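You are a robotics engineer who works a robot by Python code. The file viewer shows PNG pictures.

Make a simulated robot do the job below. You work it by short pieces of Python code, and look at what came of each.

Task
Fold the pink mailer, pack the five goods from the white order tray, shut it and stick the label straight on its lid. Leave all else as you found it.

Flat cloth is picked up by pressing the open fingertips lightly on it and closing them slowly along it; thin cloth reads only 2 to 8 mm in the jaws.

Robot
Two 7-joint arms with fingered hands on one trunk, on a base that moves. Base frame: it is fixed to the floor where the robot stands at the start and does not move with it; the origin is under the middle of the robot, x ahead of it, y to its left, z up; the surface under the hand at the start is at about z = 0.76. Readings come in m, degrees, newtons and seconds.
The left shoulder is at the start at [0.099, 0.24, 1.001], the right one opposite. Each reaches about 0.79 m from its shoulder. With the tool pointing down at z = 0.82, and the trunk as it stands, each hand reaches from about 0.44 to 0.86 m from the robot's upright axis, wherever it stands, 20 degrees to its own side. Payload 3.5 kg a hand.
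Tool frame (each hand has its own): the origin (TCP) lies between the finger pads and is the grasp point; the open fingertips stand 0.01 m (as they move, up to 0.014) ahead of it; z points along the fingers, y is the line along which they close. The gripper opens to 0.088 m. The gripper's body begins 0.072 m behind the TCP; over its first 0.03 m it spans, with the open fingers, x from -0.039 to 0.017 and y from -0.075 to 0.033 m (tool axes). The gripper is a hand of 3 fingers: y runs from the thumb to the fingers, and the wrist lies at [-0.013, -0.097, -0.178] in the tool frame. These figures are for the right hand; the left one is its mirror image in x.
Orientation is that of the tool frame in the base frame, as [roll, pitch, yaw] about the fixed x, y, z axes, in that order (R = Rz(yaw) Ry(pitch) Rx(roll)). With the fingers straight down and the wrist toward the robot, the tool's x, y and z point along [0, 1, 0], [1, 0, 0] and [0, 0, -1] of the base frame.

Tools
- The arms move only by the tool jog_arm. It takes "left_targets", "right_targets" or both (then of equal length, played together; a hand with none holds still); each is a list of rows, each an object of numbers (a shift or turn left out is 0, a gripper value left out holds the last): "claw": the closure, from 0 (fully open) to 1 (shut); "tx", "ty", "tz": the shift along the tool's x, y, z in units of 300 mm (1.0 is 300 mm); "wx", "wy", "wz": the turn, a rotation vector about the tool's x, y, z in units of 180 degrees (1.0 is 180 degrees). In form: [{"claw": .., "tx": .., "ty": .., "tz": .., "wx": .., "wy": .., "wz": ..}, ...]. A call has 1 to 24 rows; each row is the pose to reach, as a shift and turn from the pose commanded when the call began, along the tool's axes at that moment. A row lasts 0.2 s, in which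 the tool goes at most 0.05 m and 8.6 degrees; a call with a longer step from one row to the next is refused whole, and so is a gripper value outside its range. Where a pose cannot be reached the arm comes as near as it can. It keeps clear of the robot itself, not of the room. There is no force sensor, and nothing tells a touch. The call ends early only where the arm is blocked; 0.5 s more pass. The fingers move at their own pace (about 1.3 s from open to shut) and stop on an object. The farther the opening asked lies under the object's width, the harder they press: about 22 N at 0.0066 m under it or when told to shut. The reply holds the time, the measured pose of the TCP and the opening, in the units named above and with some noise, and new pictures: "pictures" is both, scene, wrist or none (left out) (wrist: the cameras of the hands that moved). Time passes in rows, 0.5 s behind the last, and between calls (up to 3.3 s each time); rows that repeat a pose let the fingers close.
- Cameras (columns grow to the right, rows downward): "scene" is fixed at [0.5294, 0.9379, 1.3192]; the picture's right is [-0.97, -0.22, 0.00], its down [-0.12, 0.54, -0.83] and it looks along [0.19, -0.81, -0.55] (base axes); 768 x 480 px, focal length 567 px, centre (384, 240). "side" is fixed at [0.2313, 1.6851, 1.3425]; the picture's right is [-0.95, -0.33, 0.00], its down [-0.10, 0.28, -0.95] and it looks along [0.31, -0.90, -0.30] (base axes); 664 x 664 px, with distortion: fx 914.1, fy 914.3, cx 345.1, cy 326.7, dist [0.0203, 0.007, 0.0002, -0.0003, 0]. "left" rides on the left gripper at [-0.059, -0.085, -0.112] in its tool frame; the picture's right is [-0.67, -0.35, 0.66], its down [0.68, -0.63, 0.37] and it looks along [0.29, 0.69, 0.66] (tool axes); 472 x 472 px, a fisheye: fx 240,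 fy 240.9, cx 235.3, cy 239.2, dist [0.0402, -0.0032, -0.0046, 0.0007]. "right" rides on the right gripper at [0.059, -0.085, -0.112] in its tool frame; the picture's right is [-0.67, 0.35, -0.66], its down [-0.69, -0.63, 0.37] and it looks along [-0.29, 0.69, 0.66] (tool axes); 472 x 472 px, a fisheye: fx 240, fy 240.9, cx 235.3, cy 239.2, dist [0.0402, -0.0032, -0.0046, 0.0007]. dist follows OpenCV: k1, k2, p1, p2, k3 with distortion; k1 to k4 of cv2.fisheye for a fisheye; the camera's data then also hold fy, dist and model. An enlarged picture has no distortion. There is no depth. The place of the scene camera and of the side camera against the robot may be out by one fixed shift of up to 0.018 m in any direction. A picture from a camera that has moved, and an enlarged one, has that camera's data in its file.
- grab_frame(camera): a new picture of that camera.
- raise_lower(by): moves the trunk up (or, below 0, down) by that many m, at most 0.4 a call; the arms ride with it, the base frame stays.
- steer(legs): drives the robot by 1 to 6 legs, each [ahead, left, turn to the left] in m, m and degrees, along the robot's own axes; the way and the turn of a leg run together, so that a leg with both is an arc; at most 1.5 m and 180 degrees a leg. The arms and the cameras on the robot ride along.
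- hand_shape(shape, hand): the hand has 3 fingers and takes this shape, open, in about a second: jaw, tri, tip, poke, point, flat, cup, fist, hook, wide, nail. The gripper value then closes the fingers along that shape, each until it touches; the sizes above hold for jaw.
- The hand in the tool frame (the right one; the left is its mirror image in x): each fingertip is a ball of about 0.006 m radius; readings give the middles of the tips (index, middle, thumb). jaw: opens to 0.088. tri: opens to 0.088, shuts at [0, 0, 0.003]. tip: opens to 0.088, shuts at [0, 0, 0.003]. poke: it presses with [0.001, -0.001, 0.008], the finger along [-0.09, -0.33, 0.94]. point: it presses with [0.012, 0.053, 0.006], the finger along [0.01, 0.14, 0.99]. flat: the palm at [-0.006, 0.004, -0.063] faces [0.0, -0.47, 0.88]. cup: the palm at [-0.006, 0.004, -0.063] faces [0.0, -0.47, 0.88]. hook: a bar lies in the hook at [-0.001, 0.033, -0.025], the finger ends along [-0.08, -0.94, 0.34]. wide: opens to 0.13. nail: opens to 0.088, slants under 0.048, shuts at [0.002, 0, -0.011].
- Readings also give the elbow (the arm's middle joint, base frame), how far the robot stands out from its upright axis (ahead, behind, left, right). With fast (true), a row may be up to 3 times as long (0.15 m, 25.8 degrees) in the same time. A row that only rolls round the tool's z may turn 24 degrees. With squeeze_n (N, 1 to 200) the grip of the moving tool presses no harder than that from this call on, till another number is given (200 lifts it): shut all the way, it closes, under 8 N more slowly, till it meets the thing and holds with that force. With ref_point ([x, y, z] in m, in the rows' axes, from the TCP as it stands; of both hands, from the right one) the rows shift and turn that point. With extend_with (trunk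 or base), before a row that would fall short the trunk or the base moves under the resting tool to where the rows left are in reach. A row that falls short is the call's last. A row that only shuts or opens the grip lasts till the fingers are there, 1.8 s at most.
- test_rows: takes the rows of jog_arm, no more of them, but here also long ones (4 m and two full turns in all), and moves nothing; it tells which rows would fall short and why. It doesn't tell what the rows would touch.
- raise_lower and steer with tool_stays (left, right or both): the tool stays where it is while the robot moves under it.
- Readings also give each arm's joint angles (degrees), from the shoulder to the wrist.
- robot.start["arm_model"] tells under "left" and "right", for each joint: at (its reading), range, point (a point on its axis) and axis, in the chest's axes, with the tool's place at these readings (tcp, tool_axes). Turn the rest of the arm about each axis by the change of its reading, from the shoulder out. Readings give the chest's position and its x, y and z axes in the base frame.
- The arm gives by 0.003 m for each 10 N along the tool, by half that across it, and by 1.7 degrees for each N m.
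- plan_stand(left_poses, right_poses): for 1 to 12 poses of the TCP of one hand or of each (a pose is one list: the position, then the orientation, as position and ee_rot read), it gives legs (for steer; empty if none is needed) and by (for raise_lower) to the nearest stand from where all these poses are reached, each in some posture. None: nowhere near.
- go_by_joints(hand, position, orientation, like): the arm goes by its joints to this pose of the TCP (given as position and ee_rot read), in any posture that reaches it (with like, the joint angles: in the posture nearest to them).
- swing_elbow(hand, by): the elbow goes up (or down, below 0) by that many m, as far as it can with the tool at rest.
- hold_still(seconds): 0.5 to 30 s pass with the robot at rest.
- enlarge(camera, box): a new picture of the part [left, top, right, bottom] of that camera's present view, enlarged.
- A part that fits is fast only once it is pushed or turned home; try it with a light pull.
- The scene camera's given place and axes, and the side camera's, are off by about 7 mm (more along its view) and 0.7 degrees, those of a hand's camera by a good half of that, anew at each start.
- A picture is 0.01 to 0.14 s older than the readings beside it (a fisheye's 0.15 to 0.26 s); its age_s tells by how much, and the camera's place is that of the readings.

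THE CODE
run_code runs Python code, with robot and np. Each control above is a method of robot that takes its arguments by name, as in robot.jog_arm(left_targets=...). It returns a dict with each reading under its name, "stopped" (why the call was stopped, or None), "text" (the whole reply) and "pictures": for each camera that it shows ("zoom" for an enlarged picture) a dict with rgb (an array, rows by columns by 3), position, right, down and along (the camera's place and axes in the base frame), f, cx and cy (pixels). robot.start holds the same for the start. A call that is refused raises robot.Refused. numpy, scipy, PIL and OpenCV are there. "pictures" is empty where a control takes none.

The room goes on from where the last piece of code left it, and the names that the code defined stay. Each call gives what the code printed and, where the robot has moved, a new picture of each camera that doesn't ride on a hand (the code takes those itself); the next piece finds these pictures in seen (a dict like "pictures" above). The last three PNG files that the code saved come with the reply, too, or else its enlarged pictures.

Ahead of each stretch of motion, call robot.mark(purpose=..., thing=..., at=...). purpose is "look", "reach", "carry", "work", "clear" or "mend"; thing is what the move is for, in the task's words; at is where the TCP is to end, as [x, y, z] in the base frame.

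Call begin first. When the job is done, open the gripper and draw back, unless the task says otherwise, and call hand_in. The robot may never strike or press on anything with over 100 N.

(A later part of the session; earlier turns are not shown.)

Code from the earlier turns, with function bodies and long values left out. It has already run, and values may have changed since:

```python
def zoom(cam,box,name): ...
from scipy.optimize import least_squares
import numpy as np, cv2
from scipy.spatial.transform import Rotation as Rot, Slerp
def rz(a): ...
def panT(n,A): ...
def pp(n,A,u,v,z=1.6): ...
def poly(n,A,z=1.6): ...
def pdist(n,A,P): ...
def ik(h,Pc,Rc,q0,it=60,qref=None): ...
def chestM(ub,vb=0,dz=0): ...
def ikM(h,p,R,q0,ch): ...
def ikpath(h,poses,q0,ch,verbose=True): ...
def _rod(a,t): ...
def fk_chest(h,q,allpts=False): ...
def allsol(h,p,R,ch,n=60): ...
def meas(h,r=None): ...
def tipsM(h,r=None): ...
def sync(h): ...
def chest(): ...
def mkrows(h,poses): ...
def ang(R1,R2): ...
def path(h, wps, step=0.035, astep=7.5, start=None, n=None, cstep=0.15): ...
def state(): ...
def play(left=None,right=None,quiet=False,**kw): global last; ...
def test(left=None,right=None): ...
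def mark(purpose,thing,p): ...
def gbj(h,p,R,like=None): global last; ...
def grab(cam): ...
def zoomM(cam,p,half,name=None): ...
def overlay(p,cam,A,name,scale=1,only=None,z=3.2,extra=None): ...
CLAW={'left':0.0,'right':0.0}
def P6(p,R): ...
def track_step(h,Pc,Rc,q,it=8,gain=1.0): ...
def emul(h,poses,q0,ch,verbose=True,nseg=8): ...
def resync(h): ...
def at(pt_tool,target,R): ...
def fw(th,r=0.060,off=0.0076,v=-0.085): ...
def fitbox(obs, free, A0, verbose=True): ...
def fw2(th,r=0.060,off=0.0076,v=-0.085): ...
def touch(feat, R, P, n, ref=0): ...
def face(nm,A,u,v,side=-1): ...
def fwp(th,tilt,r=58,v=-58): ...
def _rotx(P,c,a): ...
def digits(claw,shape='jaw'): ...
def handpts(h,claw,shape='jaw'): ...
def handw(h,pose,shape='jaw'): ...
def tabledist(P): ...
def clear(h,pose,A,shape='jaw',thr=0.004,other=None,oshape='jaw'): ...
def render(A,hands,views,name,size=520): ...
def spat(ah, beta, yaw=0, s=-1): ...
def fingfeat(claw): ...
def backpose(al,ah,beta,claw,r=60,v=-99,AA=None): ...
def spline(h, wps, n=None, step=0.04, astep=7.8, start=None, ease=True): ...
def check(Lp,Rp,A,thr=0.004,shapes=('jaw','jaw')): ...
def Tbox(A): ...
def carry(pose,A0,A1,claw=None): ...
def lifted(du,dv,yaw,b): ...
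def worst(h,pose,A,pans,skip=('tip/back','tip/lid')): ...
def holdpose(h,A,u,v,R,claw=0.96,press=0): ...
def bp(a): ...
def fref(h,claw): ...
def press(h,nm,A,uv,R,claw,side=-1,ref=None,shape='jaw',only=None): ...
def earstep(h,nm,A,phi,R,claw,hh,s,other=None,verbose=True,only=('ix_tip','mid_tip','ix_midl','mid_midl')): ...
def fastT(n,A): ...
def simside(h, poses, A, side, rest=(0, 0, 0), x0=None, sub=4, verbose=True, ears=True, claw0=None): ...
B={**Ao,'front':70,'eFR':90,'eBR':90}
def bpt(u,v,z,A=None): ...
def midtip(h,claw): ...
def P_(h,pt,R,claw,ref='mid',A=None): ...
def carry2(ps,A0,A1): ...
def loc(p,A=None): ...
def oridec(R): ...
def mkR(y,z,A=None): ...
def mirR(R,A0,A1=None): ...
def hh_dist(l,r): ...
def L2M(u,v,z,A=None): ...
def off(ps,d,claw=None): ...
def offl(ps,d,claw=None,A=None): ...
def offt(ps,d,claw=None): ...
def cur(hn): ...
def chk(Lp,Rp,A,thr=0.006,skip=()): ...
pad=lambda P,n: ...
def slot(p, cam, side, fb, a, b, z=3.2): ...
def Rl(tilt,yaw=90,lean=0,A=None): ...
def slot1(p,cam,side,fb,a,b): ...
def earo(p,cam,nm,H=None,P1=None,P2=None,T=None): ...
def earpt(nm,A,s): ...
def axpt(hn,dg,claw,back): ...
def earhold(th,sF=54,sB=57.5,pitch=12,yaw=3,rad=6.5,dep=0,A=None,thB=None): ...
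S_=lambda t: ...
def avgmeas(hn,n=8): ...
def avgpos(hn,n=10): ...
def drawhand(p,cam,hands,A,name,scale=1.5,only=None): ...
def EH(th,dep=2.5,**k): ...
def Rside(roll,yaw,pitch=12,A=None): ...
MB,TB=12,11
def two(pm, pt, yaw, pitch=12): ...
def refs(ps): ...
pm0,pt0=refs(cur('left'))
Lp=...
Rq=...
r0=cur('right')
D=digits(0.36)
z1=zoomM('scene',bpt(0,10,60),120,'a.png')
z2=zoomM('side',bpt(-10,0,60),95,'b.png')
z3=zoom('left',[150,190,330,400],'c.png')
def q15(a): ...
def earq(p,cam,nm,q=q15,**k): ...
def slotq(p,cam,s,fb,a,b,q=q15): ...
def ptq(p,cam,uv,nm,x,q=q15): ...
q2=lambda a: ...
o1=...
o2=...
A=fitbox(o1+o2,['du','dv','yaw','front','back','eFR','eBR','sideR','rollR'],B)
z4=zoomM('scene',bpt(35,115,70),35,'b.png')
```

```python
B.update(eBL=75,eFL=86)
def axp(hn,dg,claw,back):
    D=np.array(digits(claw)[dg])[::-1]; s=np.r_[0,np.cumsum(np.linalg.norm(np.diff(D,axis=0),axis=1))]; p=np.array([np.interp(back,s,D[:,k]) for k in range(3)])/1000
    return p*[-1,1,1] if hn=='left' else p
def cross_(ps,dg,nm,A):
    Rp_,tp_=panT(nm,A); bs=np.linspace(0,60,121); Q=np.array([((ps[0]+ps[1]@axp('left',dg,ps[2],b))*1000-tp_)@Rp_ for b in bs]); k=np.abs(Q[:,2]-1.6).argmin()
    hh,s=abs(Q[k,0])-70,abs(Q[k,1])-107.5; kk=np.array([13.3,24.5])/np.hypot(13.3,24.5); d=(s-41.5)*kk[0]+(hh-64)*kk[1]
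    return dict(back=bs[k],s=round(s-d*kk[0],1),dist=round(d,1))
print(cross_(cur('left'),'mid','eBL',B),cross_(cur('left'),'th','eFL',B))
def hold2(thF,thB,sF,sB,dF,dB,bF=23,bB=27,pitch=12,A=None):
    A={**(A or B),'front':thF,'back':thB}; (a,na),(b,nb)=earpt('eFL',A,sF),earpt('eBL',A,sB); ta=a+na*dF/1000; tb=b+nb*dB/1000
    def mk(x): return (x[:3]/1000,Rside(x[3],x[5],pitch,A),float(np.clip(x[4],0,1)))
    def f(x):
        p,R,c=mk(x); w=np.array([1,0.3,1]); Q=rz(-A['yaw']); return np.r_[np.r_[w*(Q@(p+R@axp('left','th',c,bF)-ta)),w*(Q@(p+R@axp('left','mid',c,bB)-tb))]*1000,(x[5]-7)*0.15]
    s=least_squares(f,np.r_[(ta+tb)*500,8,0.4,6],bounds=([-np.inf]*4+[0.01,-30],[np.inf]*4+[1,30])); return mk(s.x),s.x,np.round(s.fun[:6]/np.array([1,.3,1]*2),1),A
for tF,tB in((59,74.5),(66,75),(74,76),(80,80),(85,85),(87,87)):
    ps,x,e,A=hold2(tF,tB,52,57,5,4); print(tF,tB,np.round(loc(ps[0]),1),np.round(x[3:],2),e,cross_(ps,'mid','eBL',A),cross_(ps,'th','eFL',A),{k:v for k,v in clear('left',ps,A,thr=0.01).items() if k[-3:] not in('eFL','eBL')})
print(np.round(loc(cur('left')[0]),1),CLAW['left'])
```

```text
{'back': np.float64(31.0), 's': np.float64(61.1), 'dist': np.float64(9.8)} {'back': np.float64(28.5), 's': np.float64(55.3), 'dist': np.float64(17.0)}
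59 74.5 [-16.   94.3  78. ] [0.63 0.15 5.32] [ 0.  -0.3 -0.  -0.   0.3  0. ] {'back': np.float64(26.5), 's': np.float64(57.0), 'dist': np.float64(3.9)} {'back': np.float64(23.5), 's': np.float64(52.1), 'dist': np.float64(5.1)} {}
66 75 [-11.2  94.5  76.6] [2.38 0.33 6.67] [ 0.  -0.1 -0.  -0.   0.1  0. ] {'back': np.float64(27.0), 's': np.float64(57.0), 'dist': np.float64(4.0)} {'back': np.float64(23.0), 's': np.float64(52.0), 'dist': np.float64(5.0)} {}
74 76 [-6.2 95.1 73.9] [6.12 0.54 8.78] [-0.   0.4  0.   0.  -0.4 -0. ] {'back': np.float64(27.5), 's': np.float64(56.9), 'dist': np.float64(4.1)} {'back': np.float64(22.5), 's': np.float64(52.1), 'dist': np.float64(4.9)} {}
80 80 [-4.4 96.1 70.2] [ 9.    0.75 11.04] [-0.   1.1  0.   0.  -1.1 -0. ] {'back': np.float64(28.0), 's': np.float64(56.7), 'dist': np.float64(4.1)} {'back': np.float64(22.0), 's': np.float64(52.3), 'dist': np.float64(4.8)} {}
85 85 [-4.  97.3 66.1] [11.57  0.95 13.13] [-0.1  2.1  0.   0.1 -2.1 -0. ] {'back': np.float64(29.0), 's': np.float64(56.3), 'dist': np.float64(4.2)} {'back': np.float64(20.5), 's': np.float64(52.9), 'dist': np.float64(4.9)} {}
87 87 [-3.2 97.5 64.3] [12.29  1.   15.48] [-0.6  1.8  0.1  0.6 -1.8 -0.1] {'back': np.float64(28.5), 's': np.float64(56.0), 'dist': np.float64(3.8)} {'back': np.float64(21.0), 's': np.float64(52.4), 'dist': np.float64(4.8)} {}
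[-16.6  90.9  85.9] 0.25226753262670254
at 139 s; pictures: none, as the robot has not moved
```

```python
H=lambda *a,**k:hold2(*a,bB=25,**k)[0]
Lp=[H(59,74.5,53,60,11,8),H(59,74.5,53,59.5,6.5,6.5),H(59.5,74.5,53,59,4,5.5)]+[H(t,74.5+(t-60)*0.15,53,59,4,5-(t-60)/16) for t in(62,65,68,71,74,76.5)]
for p in Lp: print(np.round(loc(p[0]),1),round(p[2],2))
mark('work','front and back walls of the pink mailer',Lp[-1][0])
r=play(left=Lp)
A={**B,'front':76.5,'back':77}
z1=zoomM('scene',bpt(0,10,60),120,'a.png'); drawhand(z1,'scene',[],A,'a.png',only=['eFL','eBL','front','back','eFR','eBR','rollR','sideR'])
z2=zoomM('side',bpt(-10,0,60),95,'b.png'); drawhand(z2,'side',[],A,'b.png',only=['eFL','front','eFR','eBR','rollR','sideR'])
z3=zoom('left',[150,190,330,400],'c.png'); drawhand(z3,'left',[],A,'c.png',2,only=['eFL','eBL'])
```

```text
[-16.9  96.   83. ] 0.22
[-16.5  95.8  79.9] 0.22
[-15.7  95.6  78. ] 0.22
[-14.   95.7  77.2] 0.28
[-12.1  95.8  76.3] 0.36
[-10.1  96.   75.4] 0.44
[-8.2 96.3 74.2] 0.52
[-6.4 96.5 73. ] 0.59
[-4.9 96.8 71.8] 0.65
left p [-90.4 155.7  73.4] dev [ 2.5 -2.   1.6] rot dev 0.6 w 0.0272 q [39.5, 70.5, -83.4, 111.1, 74.6, 47.4, 34.5] elb [-0.33  0.49  0.28] 
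    tips [[-69.5, 154.7, 80.1], [-69.3, 158.8, 66.9], [-112.4, 147.4, 75.5]]
right p [-86.9 -59.3 108.2] dev [ 0.4 -2.7 -0.4] rot dev 0.2 w 0.0569 q [86.1, 58.9, -104.2, 102.0, -2.7, 33.3, 54.1] elb [-0.2  -0.42  0.39] 
    tips [[-94.3, -28.2, 121.8], [-79.9, -26.4, 122.5], [-83.5, -89.0, 89.3]]
at 142 s; pictures: scene, side, a.png, b.png, c.png
```

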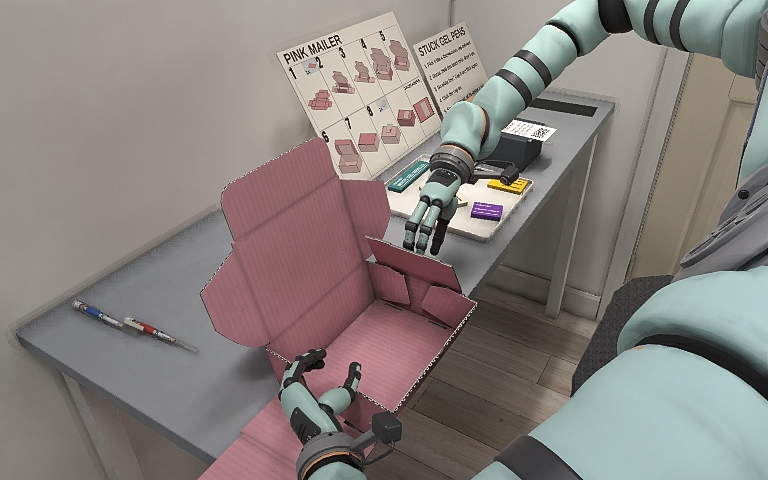

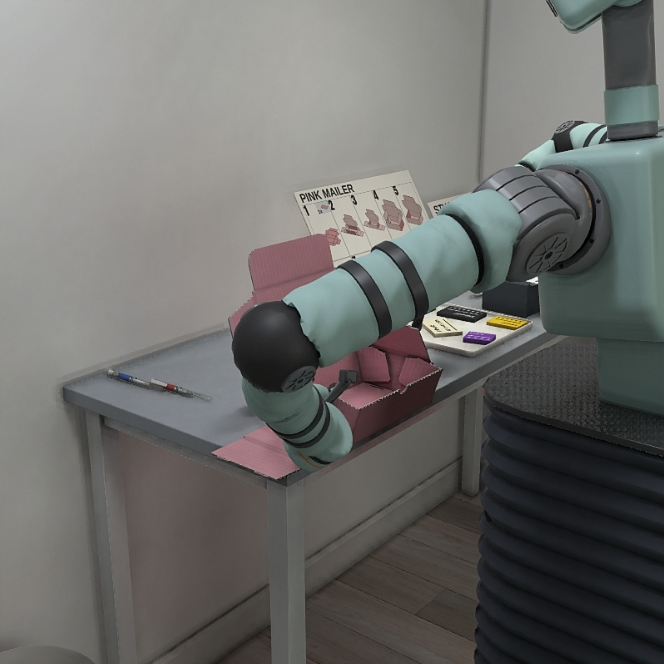

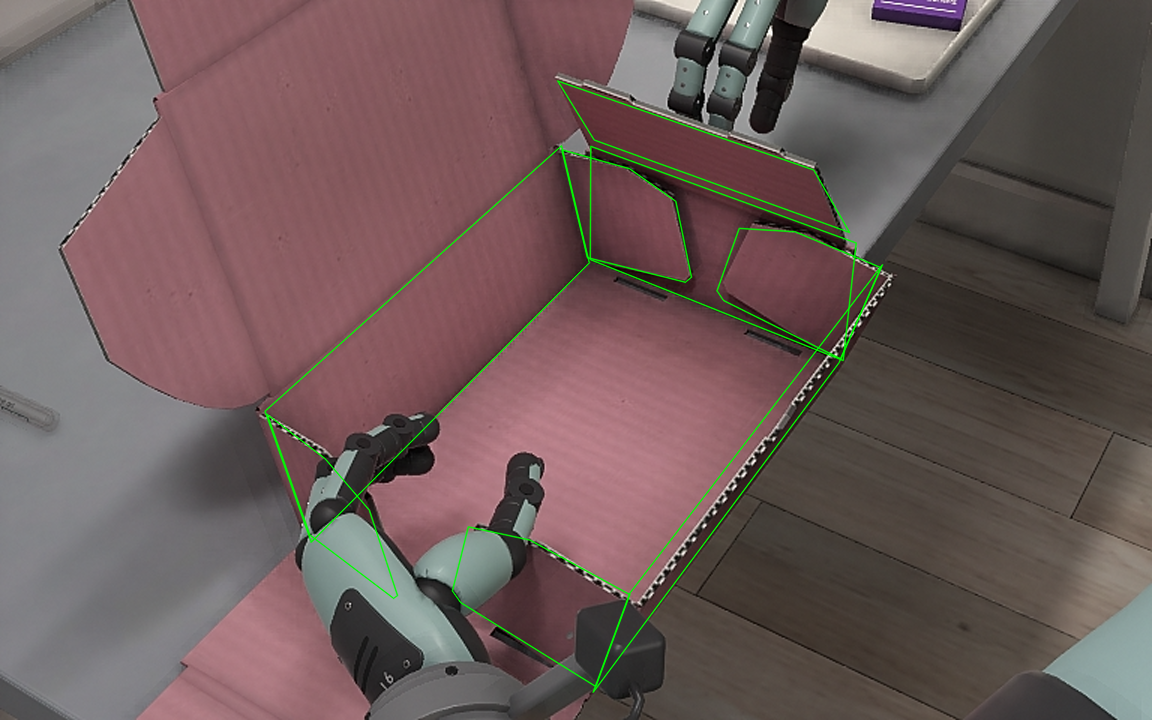

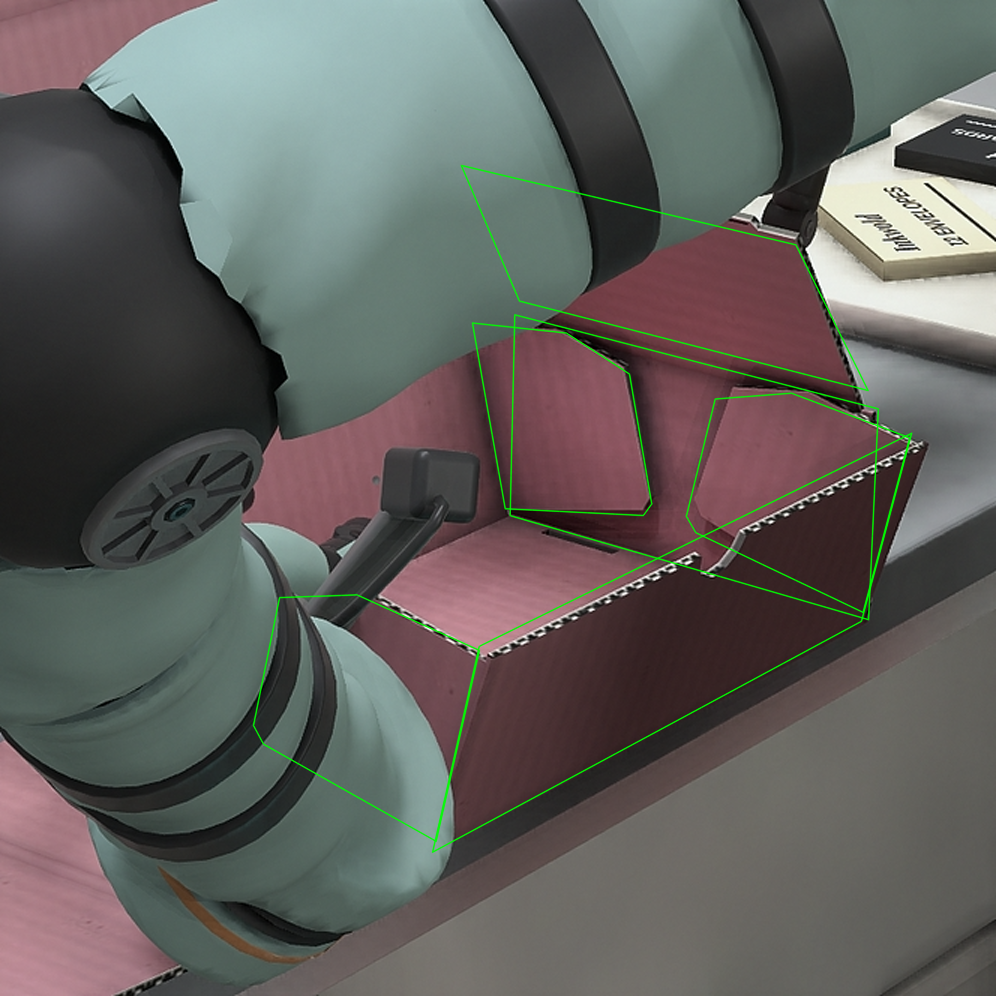

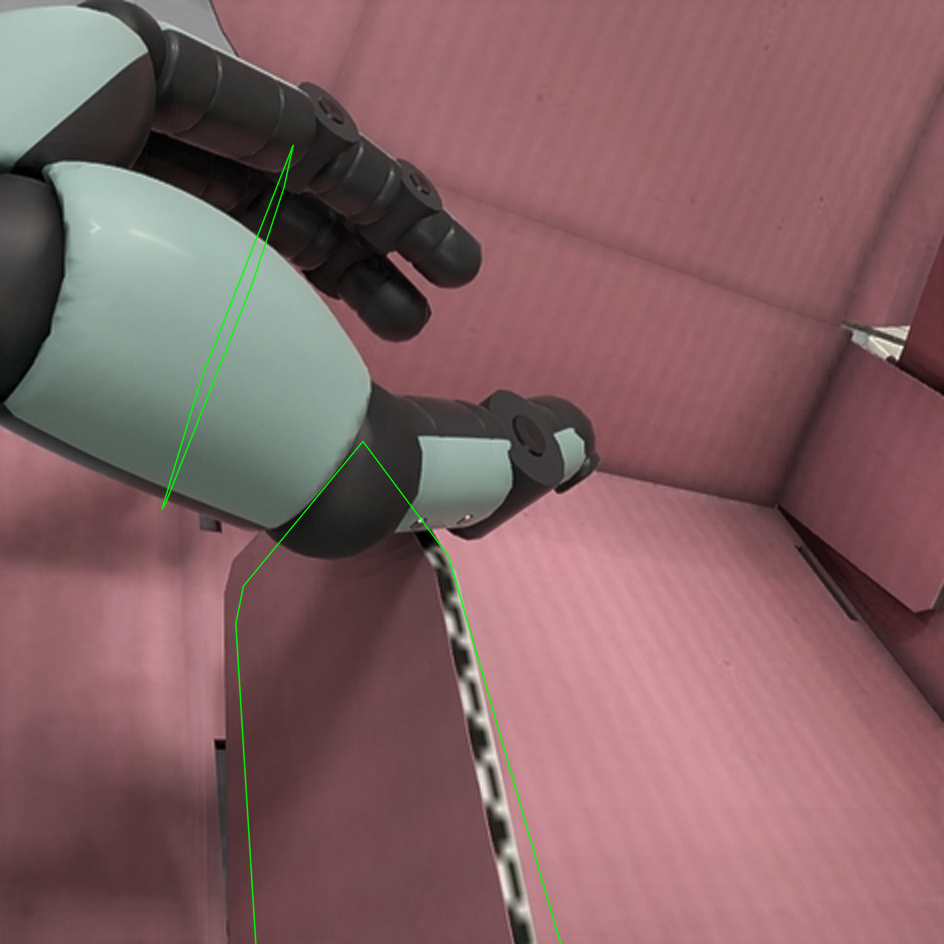

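```python
Lp=[H(tF,tB,sF,sB,dF,dB) for tF,tB,sF,sB,dF,dB in[(77,78,54.5,59,4.6,4.1),(80,80.5,54,58.5,4.6,4),(82.5,82.5,53.5,57.5,4.6,4),(84.5,84.5,53,57,4.6,4),(86,86,52.5,56,4.6,4)]]
for p in Lp: print(np.round(loc(p[0]),1),round(p[2],2))
Lp=[(p[0],p[1],min(p[2],0.97)) for p in Lp]
r=play(left=Lp)
A={**B,'front':86,'back':86}
z1=zoomM('scene',bpt(0,10,60),120,'a.png'); drawhand(z1,'scene',[],A,'a.png',only=['eFL','eBL','front','back','eFR','eBR','rollR','sideR'])
z2=zoomM('side',bpt(-10,0,60),95,'b.png'); drawhand(z2,'side',[],A,'b.png',only=['eFL','front','eFR','eBR','rollR','sideR'])
pr=grab('right'); overlay(pr,'right',A,'c.png',scale=2,only=['sideR','rollR','wingR','front'])
```

```text
[-4.2 97.2 71.4] 0.71
[-3.6 97.6 69.4] 0.81
[-3.  97.8 67.7] 0.87
[-2.9 98.1 66.2] 0.93
[-2.7 98.2 65.2] 0.97
left p [-91.8 157.7  66.3] dev [-1.  -1.5  1.1] rot dev 0.2 w 0.0072 q [36.6, 68.0, -81.8, 108.5, 71.0, 52.0, 29.1] elb [-0.34  0.49  0.27] 
    tips [[-82.4, 156.4, 72.6], [-86.8, 160.3, 58.3], [-88.8, 160.1, 72.8]]
right p [-86.6 -59.1 108.4] dev [ 0.7 -2.5 -0.2] rot dev 0.2 w 0.0569 q [86.2, 59.0, -104.2, 102.1, -2.7, 33.3, 54.1] elb [-0.2  -0.42  0.39] 
    tips [[-94.0, -28.0, 122.0], [-79.7, -26.2, 122.7], [-83.3, -88.8, 89.5]]
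at 143 s; pictures: scene, side, a.png, b.png, c.png
```

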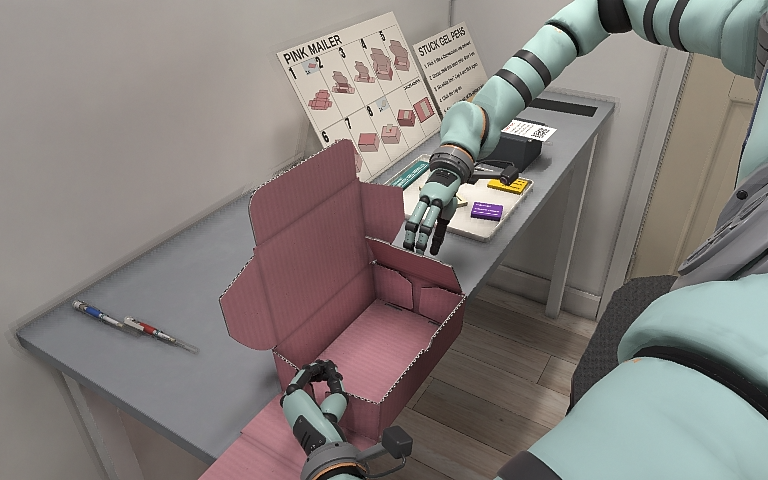

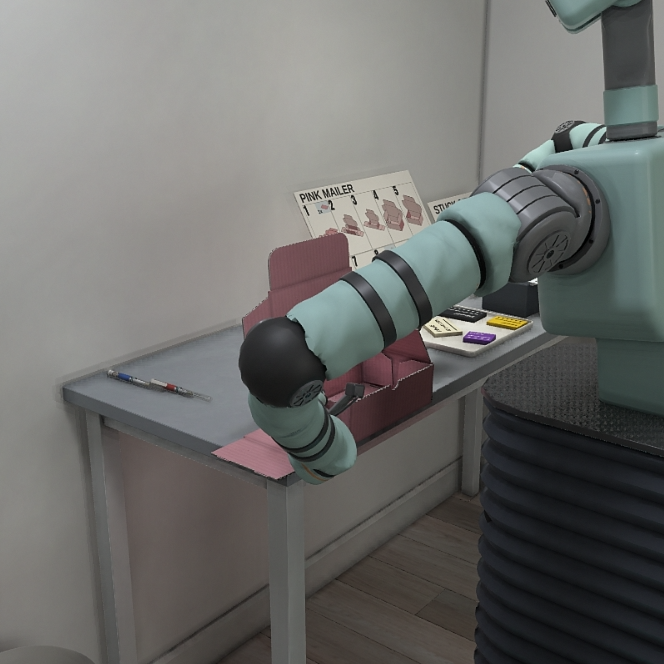

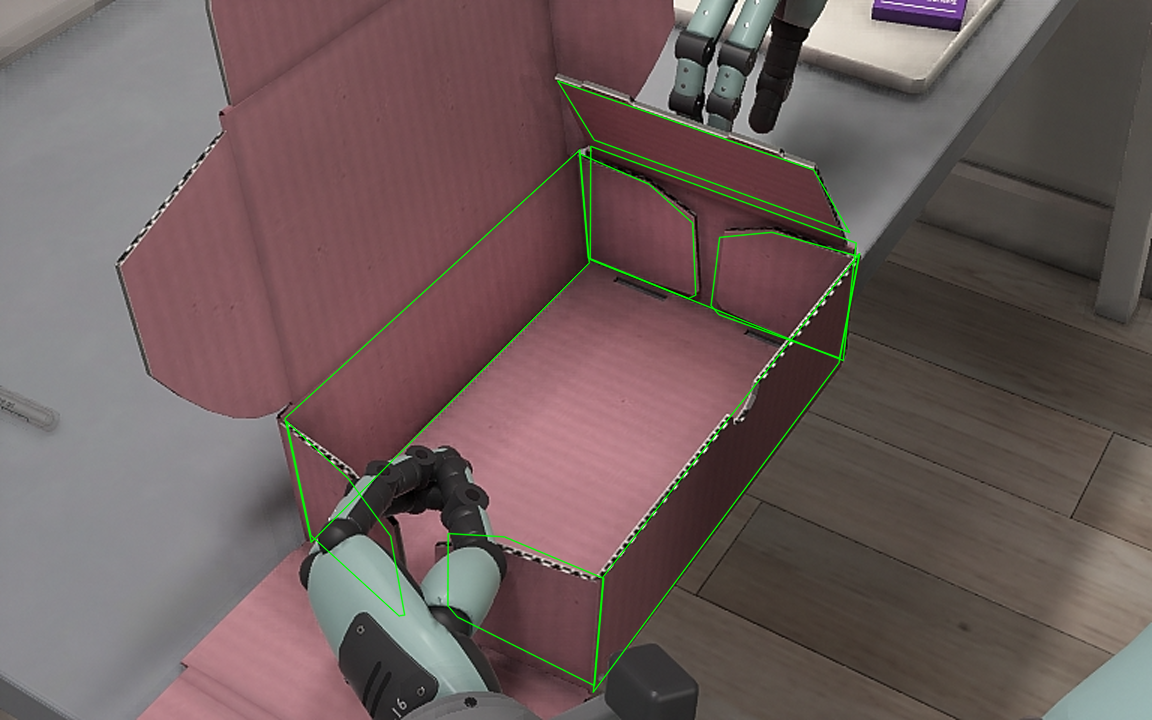

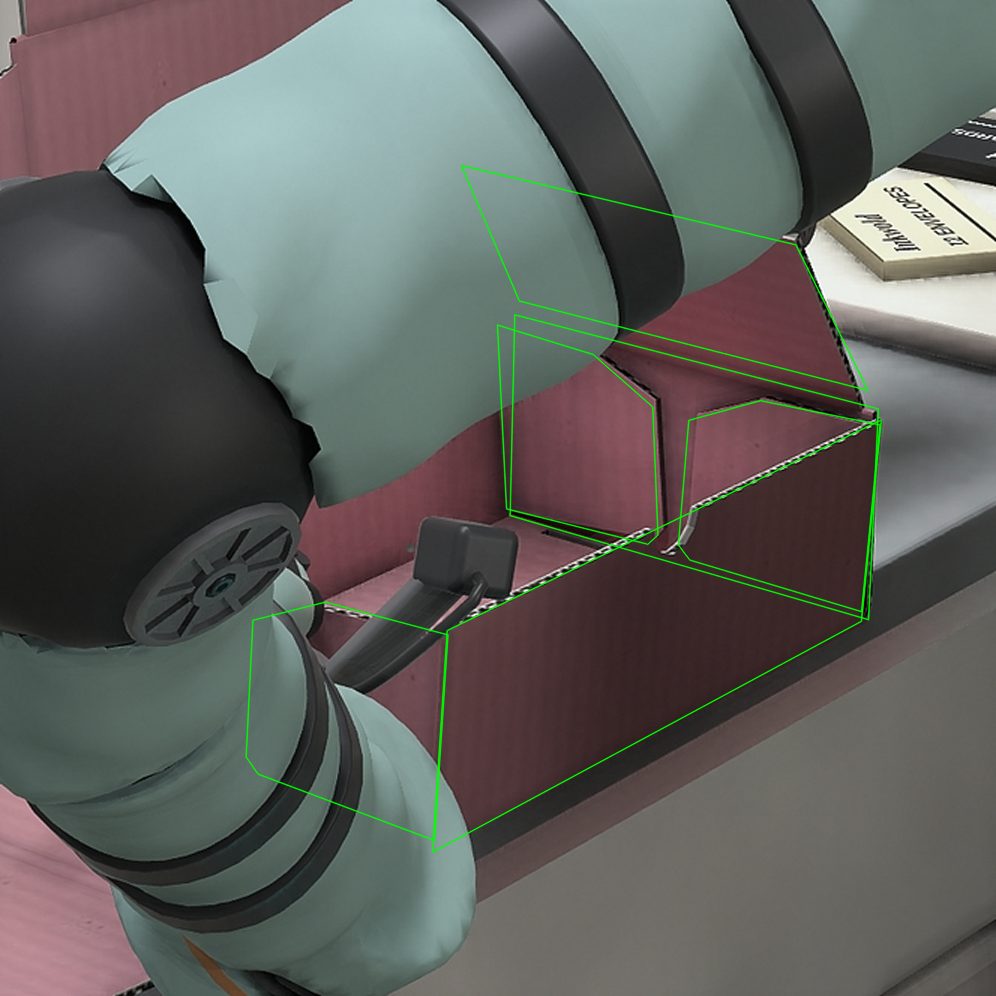

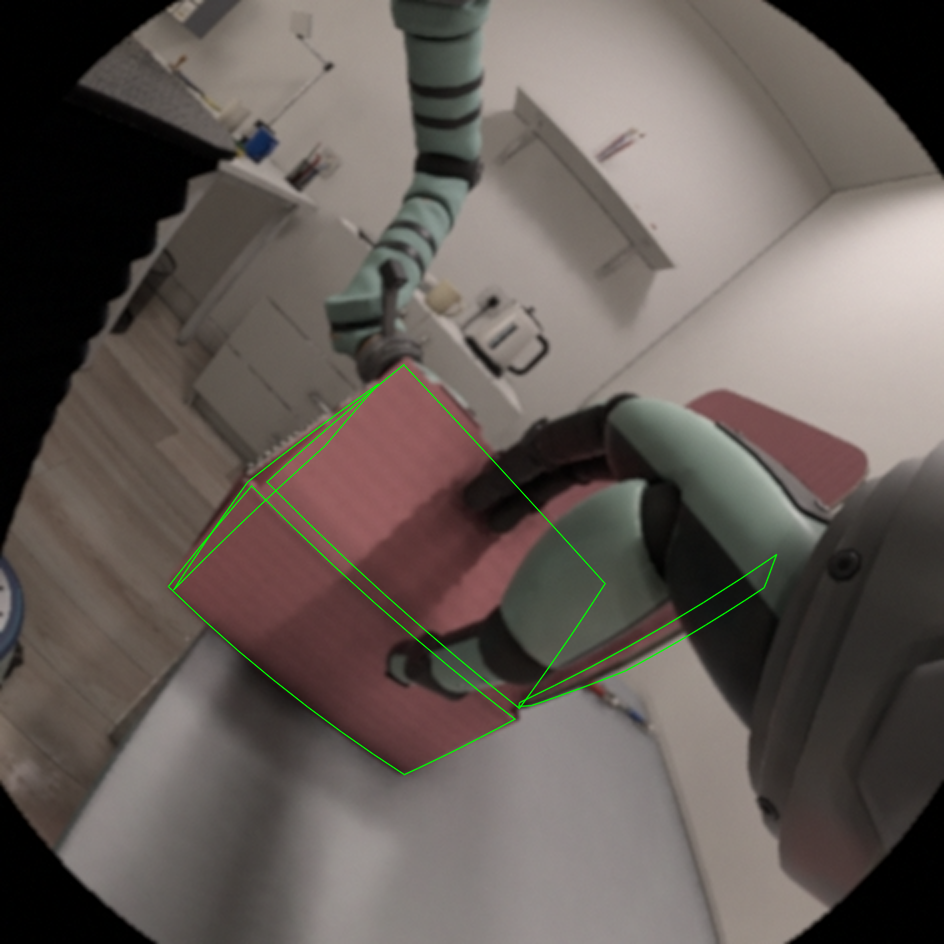

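```python
B.update(front=85.5,back=85,eFR=93,eBR=92,sideR=89,spineR=16,rollR=17,wingR=33)
def rollpose(hn,c,tilt,a=53,u=-4,gapx=0.3,A=None,claw=None):
    sg=1 if hn=='left' else -1; A=A or B; cr=np.radians(c)
    f=np.array([-110.5+6*np.sin(cr/2)+a*np.sin(cr)-7.6*np.cos(cr),71.6+6*np.cos(cr/2)+a*np.cos(cr)+7.6*np.sin(cr)])
    R=Rl(tilt,-90*sg,A=A)
    def mk(cl): return P_(hn,(u,-sg*f[0],f[1]),R,cl,'fin',A=A)
    def tv(cl): p=mk(cl); return -sg*loc(p[0]+R@axp(hn,'th',cl,0),A)[1]
    if claw is None:
        cs=np.linspace(0,1,101); claw=float(cs[np.abs(np.array([tv(x) for x in cs])+118.1+gapx).argmin()])
    return mk(claw)
RW=[]; AW=[]
for c,t,cl in((45,28,0.36),(60,28,0.36),(75,28,0.33),(90,26,None),(105,20,None),(120,13,None),(135,7,None),(150,3,None),(162,0,None),(172,-2,None),(180,-3,None)):
    p=rollpose('right',c,t,claw=cl); A={**B,'sideR':90,'spineR':c/2,'rollR':c/2}; RW.append(p); AW.append(A)
    print(c,np.round(loc(p[0])),round(p[2],2),'thumb',np.round(loc(p[0]+p[1]@axp('right','th',p[2],0))),clear('right',p,A,thr=0.003))
Rq=spline('right',RW[:7],step=0.014,astep=6); Rq2=spline('right',RW[7:],start=RW[6],step=0.008)
print(len(Rq),len(Rq2)); test(right=Rq+Rq2)
```

```text
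45 [  -6. -107.  107.] 0.36 thumb [  -6. -137.   89.] {'ix_tip/rollR': 0, 'mid_tip/rollR': 0}
60 [ -6. -97.  96.] 0.36 thumb [  -6. -126.   79.] {'ix_tip/rollR': 0, 'mid_tip/rollR': 0}
75 [ -6. -90.  83.] 0.33 thumb [  -6. -121.   65.] {'th_tip/sideR': 2, 'ix_tip/rollR': 0, 'mid_tip/rollR': 0}
90 [ -6. -86.  70.] 0.32 thumb [  -6. -118.   53.] {'th_tip/sideR': 0, 'ix_tip/rollR': 0, 'mid_tip/rollR': 0}
105 [ -6. -86.  60.] 0.35 thumb [  -6. -118.   46.] {'th_prox/sideR': 2, 'th_tip/sideR': 0, 'ix_tip/rollR': 0, 'mid_tip/rollR': 0}
120 [ -6. -87.  50.] 0.41 thumb [  -6. -118.   41.] {'th_prox/sideR': 0, 'th_tip/sideR': 0, 'ix_tip/rollR': 0, 'mid_tip/rollR': 0}
135 [ -6. -90.  41.] 0.5 thumb [  -6. -118.   36.] {'th_prox/sideR': -1, 'th_tip/sideR': 0, 'th_prox/spineR': 1, 'ix_tip/rollR': 0, 'mid_tip/rollR': 0}
150 [ -6. -95.  33.] 0.61 thumb [  -6. -118.   29.] {'thenar/sideR': 2, 'th_prox/sideR': -1, 'th_tip/sideR': 0, 'thenar/spineR': 2, 'th_prox/spineR': 2, 'ix_tip/rollR': 0, 'mid_tip/rollR': 0}
162 [ -6. -99.  28.] 0.72 thumb [  -6. -118.   25.] {'thenar/sideR': 0, 'th_prox/sideR': -1, 'th_tip/sideR': 0, 'thenar/spineR': 0, 'th_prox/spineR': 2, 'ix_tip/rollR': 0, 'mid_tip/rollR': 0}
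172 [  -6. -103.   24.] 0.82 thumb [  -6. -118.   22.] {'thenar/sideR': -1, 'th_prox/sideR': 0, 'th_tip/sideR': 0, 'thenar/spineR': 0, 'ix_tip/rollR': 0, 'mid_tip/rollR': 0}
180 [  -6. -107.   22.] 0.9 thumb [  -6. -119.   20.] {'ix_tip/eFR': -1, 'mid_tip/eBR': 2, 'thenar/sideR': 0, 'th_prox/sideR': 0, 'th_tip/sideR': 0, 'thenar/spineR': 1, 'ix_tip/rollR': 0, 'mid_tip/rollR': 0}
7 4
every row is in reach
right fingertips at the last pose, as now bent (base frame): [[0.617, 0.341, 0.778], [0.63, 0.336, 0.778], [0.6, 0.274, 0.782]]
at 143 s; pictures: scene, side
```

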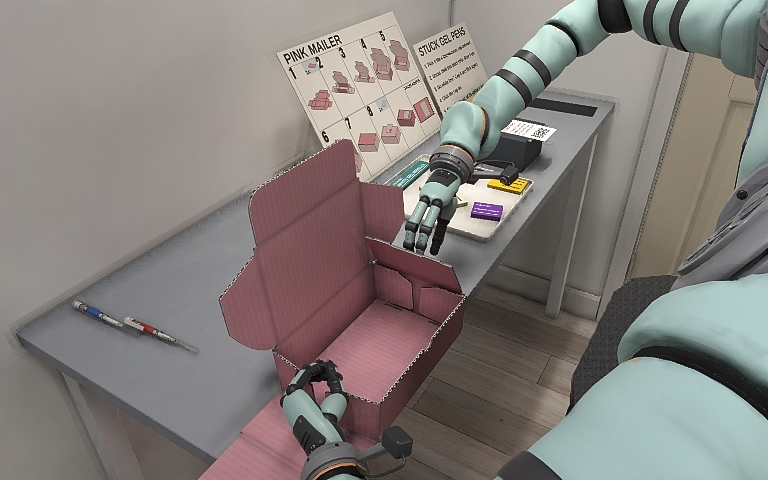

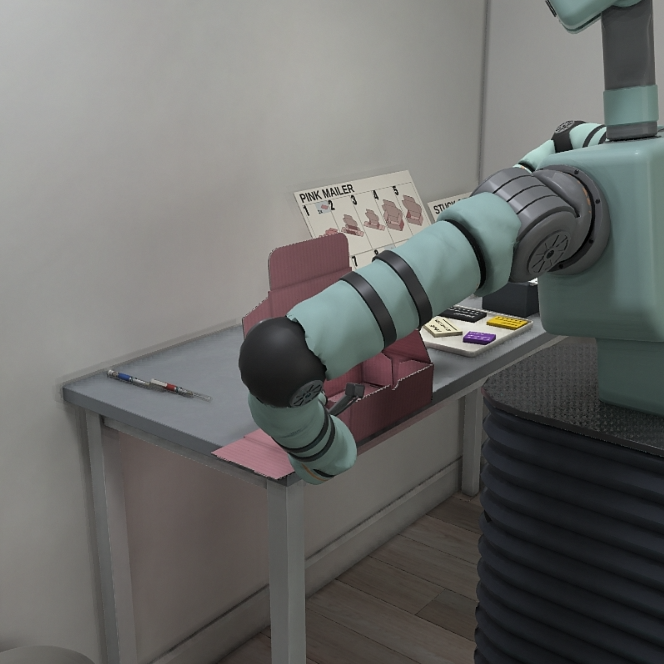

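```python
RWa=[rollpose('right',c,t,a=a,claw=cl) for c,t,a,cl in((45,28,54,0.36),(57,28,53,0.36),(70,28,52,0.34),(83,27,52,0.32),(95,24,52,None))]
l0=cur('left'); Lp=[l0,l0,off(l0,(0,0,-0.6)),off(l0,(0,0,-1.2)),off(l0,(0,0,-1.6))]
mark('work','right inner flap of the pink mailer',RW[-1][0])
r=play(left=Lp,right=RWa)
A={**B,'front':88,'back':88,'sideR':90,'spineR':47,'rollR':48}
z1=zoomM('scene',bpt(0,-60,55),90,'a.png'); drawhand(z1,'scene',[],A,'a.png',only=['front','back','eFR','eBR','rollR','sideR'])
z3=zoom('left',[240,190,472,420],'b.png'); drawhand(z3,'left',[],A,'b.png',2,only=['base'])
pr=grab('right'); overlay(pr,'right',A,'c.png',scale=2,only=['sideR','rollR','wingR','front'])
```

```text
left p [-90.4 157.7  66.4] dev [ 0.4 -1.5  2.8] rot dev 0.3 w 0.0019 q [36.7, 68.0, -81.8, 108.4, 71.1, 51.8, 29.2] elb [-0.34  0.49  0.27] 
    tips [[-82.6, 154.6, 72.5], [-83.6, 159.8, 58.5], [-91.6, 154.8, 70.1]]
right p [-88.6 -27.2  66.7] dev [ 1.  -1.7 -0.4] rot dev 0.2 w 0.0579 q [84.3, 51.4, -105.1, 100.0, 0.1, 22.4, 57.0] elb [-0.18 -0.39  0.37] 
    tips [[-94.3, 5.4, 78.6], [-80.7, 5.9, 78.5], [-88.4, -58.3, 50.2]]
at 145 s; pictures: scene, side, a.png, b.png, c.png
```

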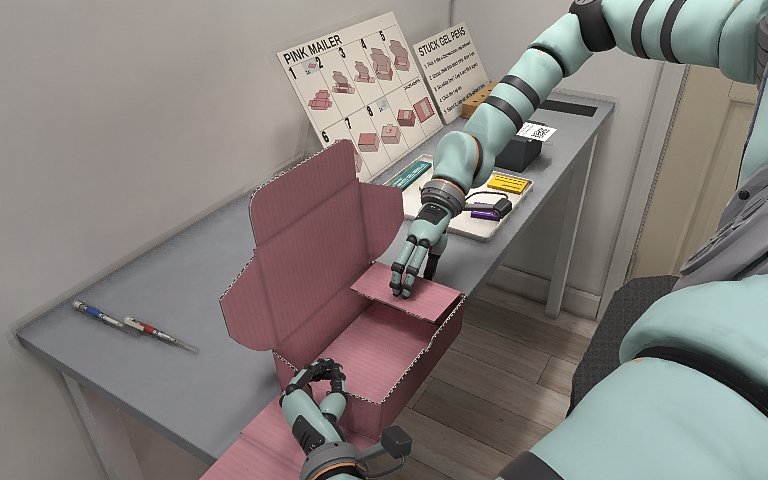

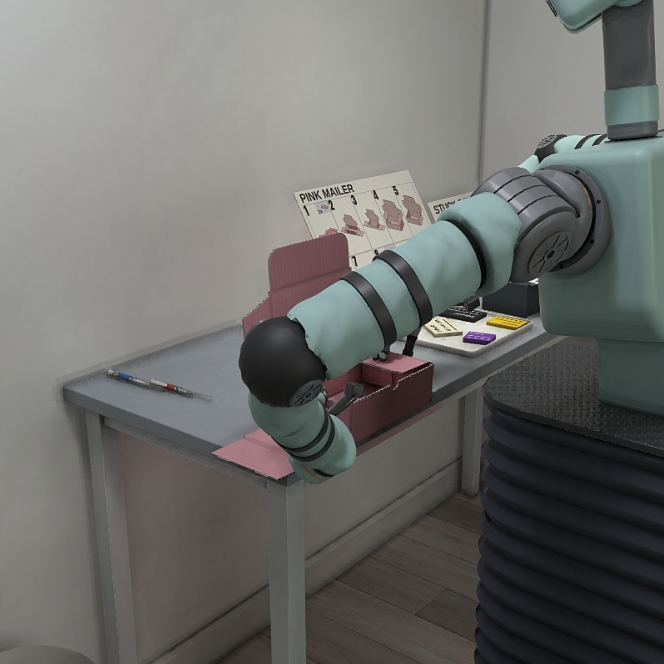

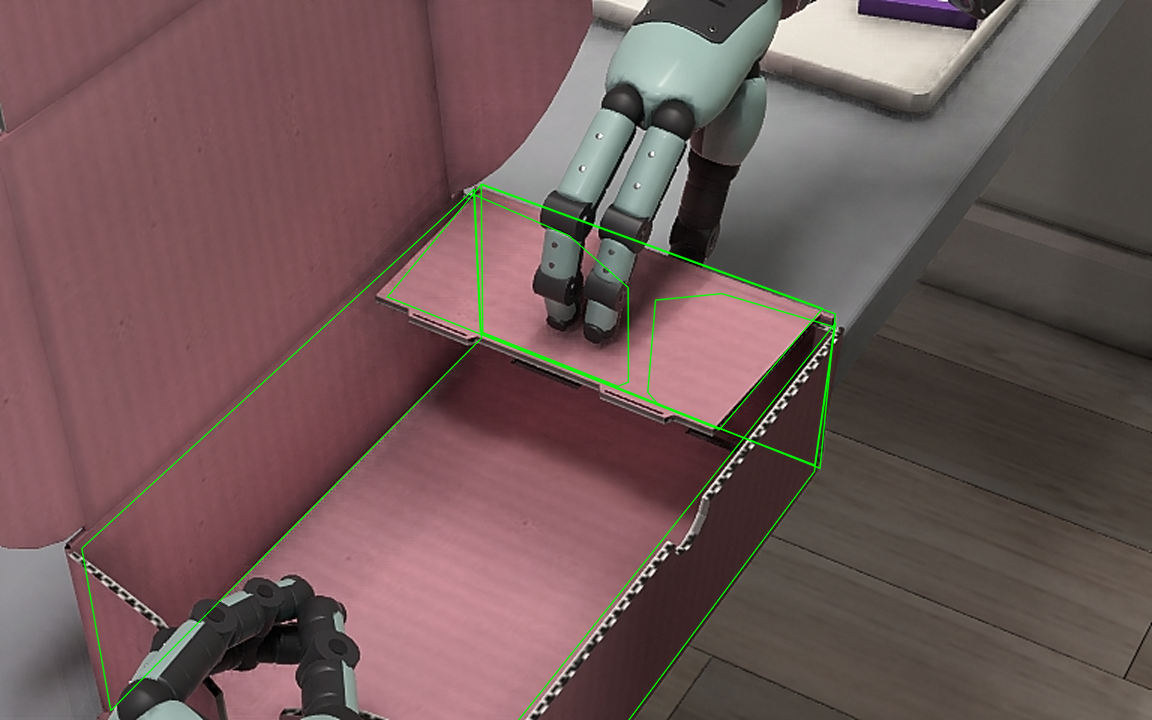

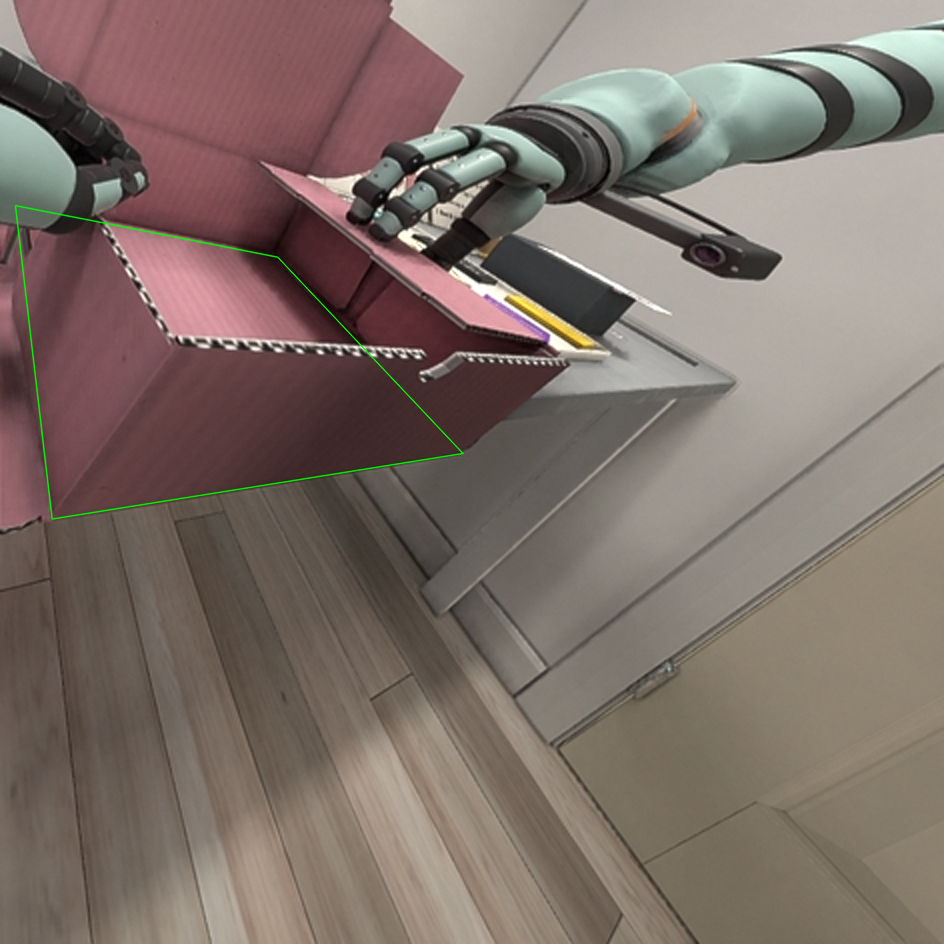

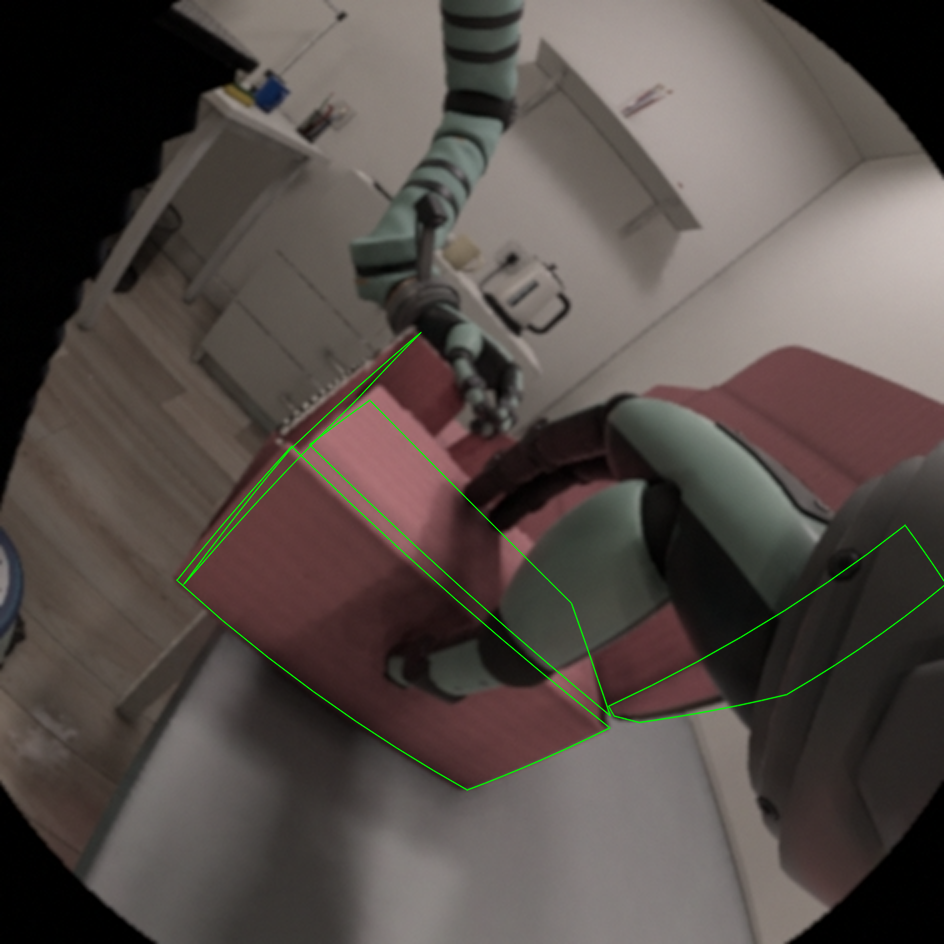

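```python
Rq=[rollpose('right',c,t,a=52.5) for c,t in((106,20),(117,14.5),(128,10),(139,6),(150,3),(160,0.5))]
r=play(right=Rq)
A={**B,'front':85.5,'back':85,'sideR':90,'spineR':80,'rollR':80}
z1=zoomM('scene',bpt(0,-95,45),62,'a.png'); drawhand(z1,'scene',[],A,'a.png',only=['rollR','sideR'])
z3=zoom('left',[270,230,400,390],'b.png')
pr=grab('right'); overlay(pr,'right',A,'c.png',scale=2,only=['sideR','rollR','wingR','front'])
```

```text
left p [-89.3 158.6  65.9] dev [ 1.4 -0.6  2.3] rot dev 0.4 w 0.0012 q [36.7, 68.0, -81.8, 108.4, 71.1, 51.8, 29.3] elb [-0.34  0.49  0.27] 
    tips [[-81.6, 155.5, 72.0], [-82.6, 160.8, 58.0], [-91.5, 156.0, 68.5]]
right p [-87.4 -37.6  29.4] dev [1.9 0.1 0.6] rot dev 0.3 w 0.0301 q [105.0, 36.8, -128.5, 99.3, 4.4, 10.6, 74.6] elb [-0.15 -0.3   0.44] 
    tips [[-93.1, -16.5, 26.2], [-79.0, -14.7, 26.8], [-87.4, -55.0, 27.0]]
at 147 s; pictures: scene, side, a.png, b.png, c.png
```

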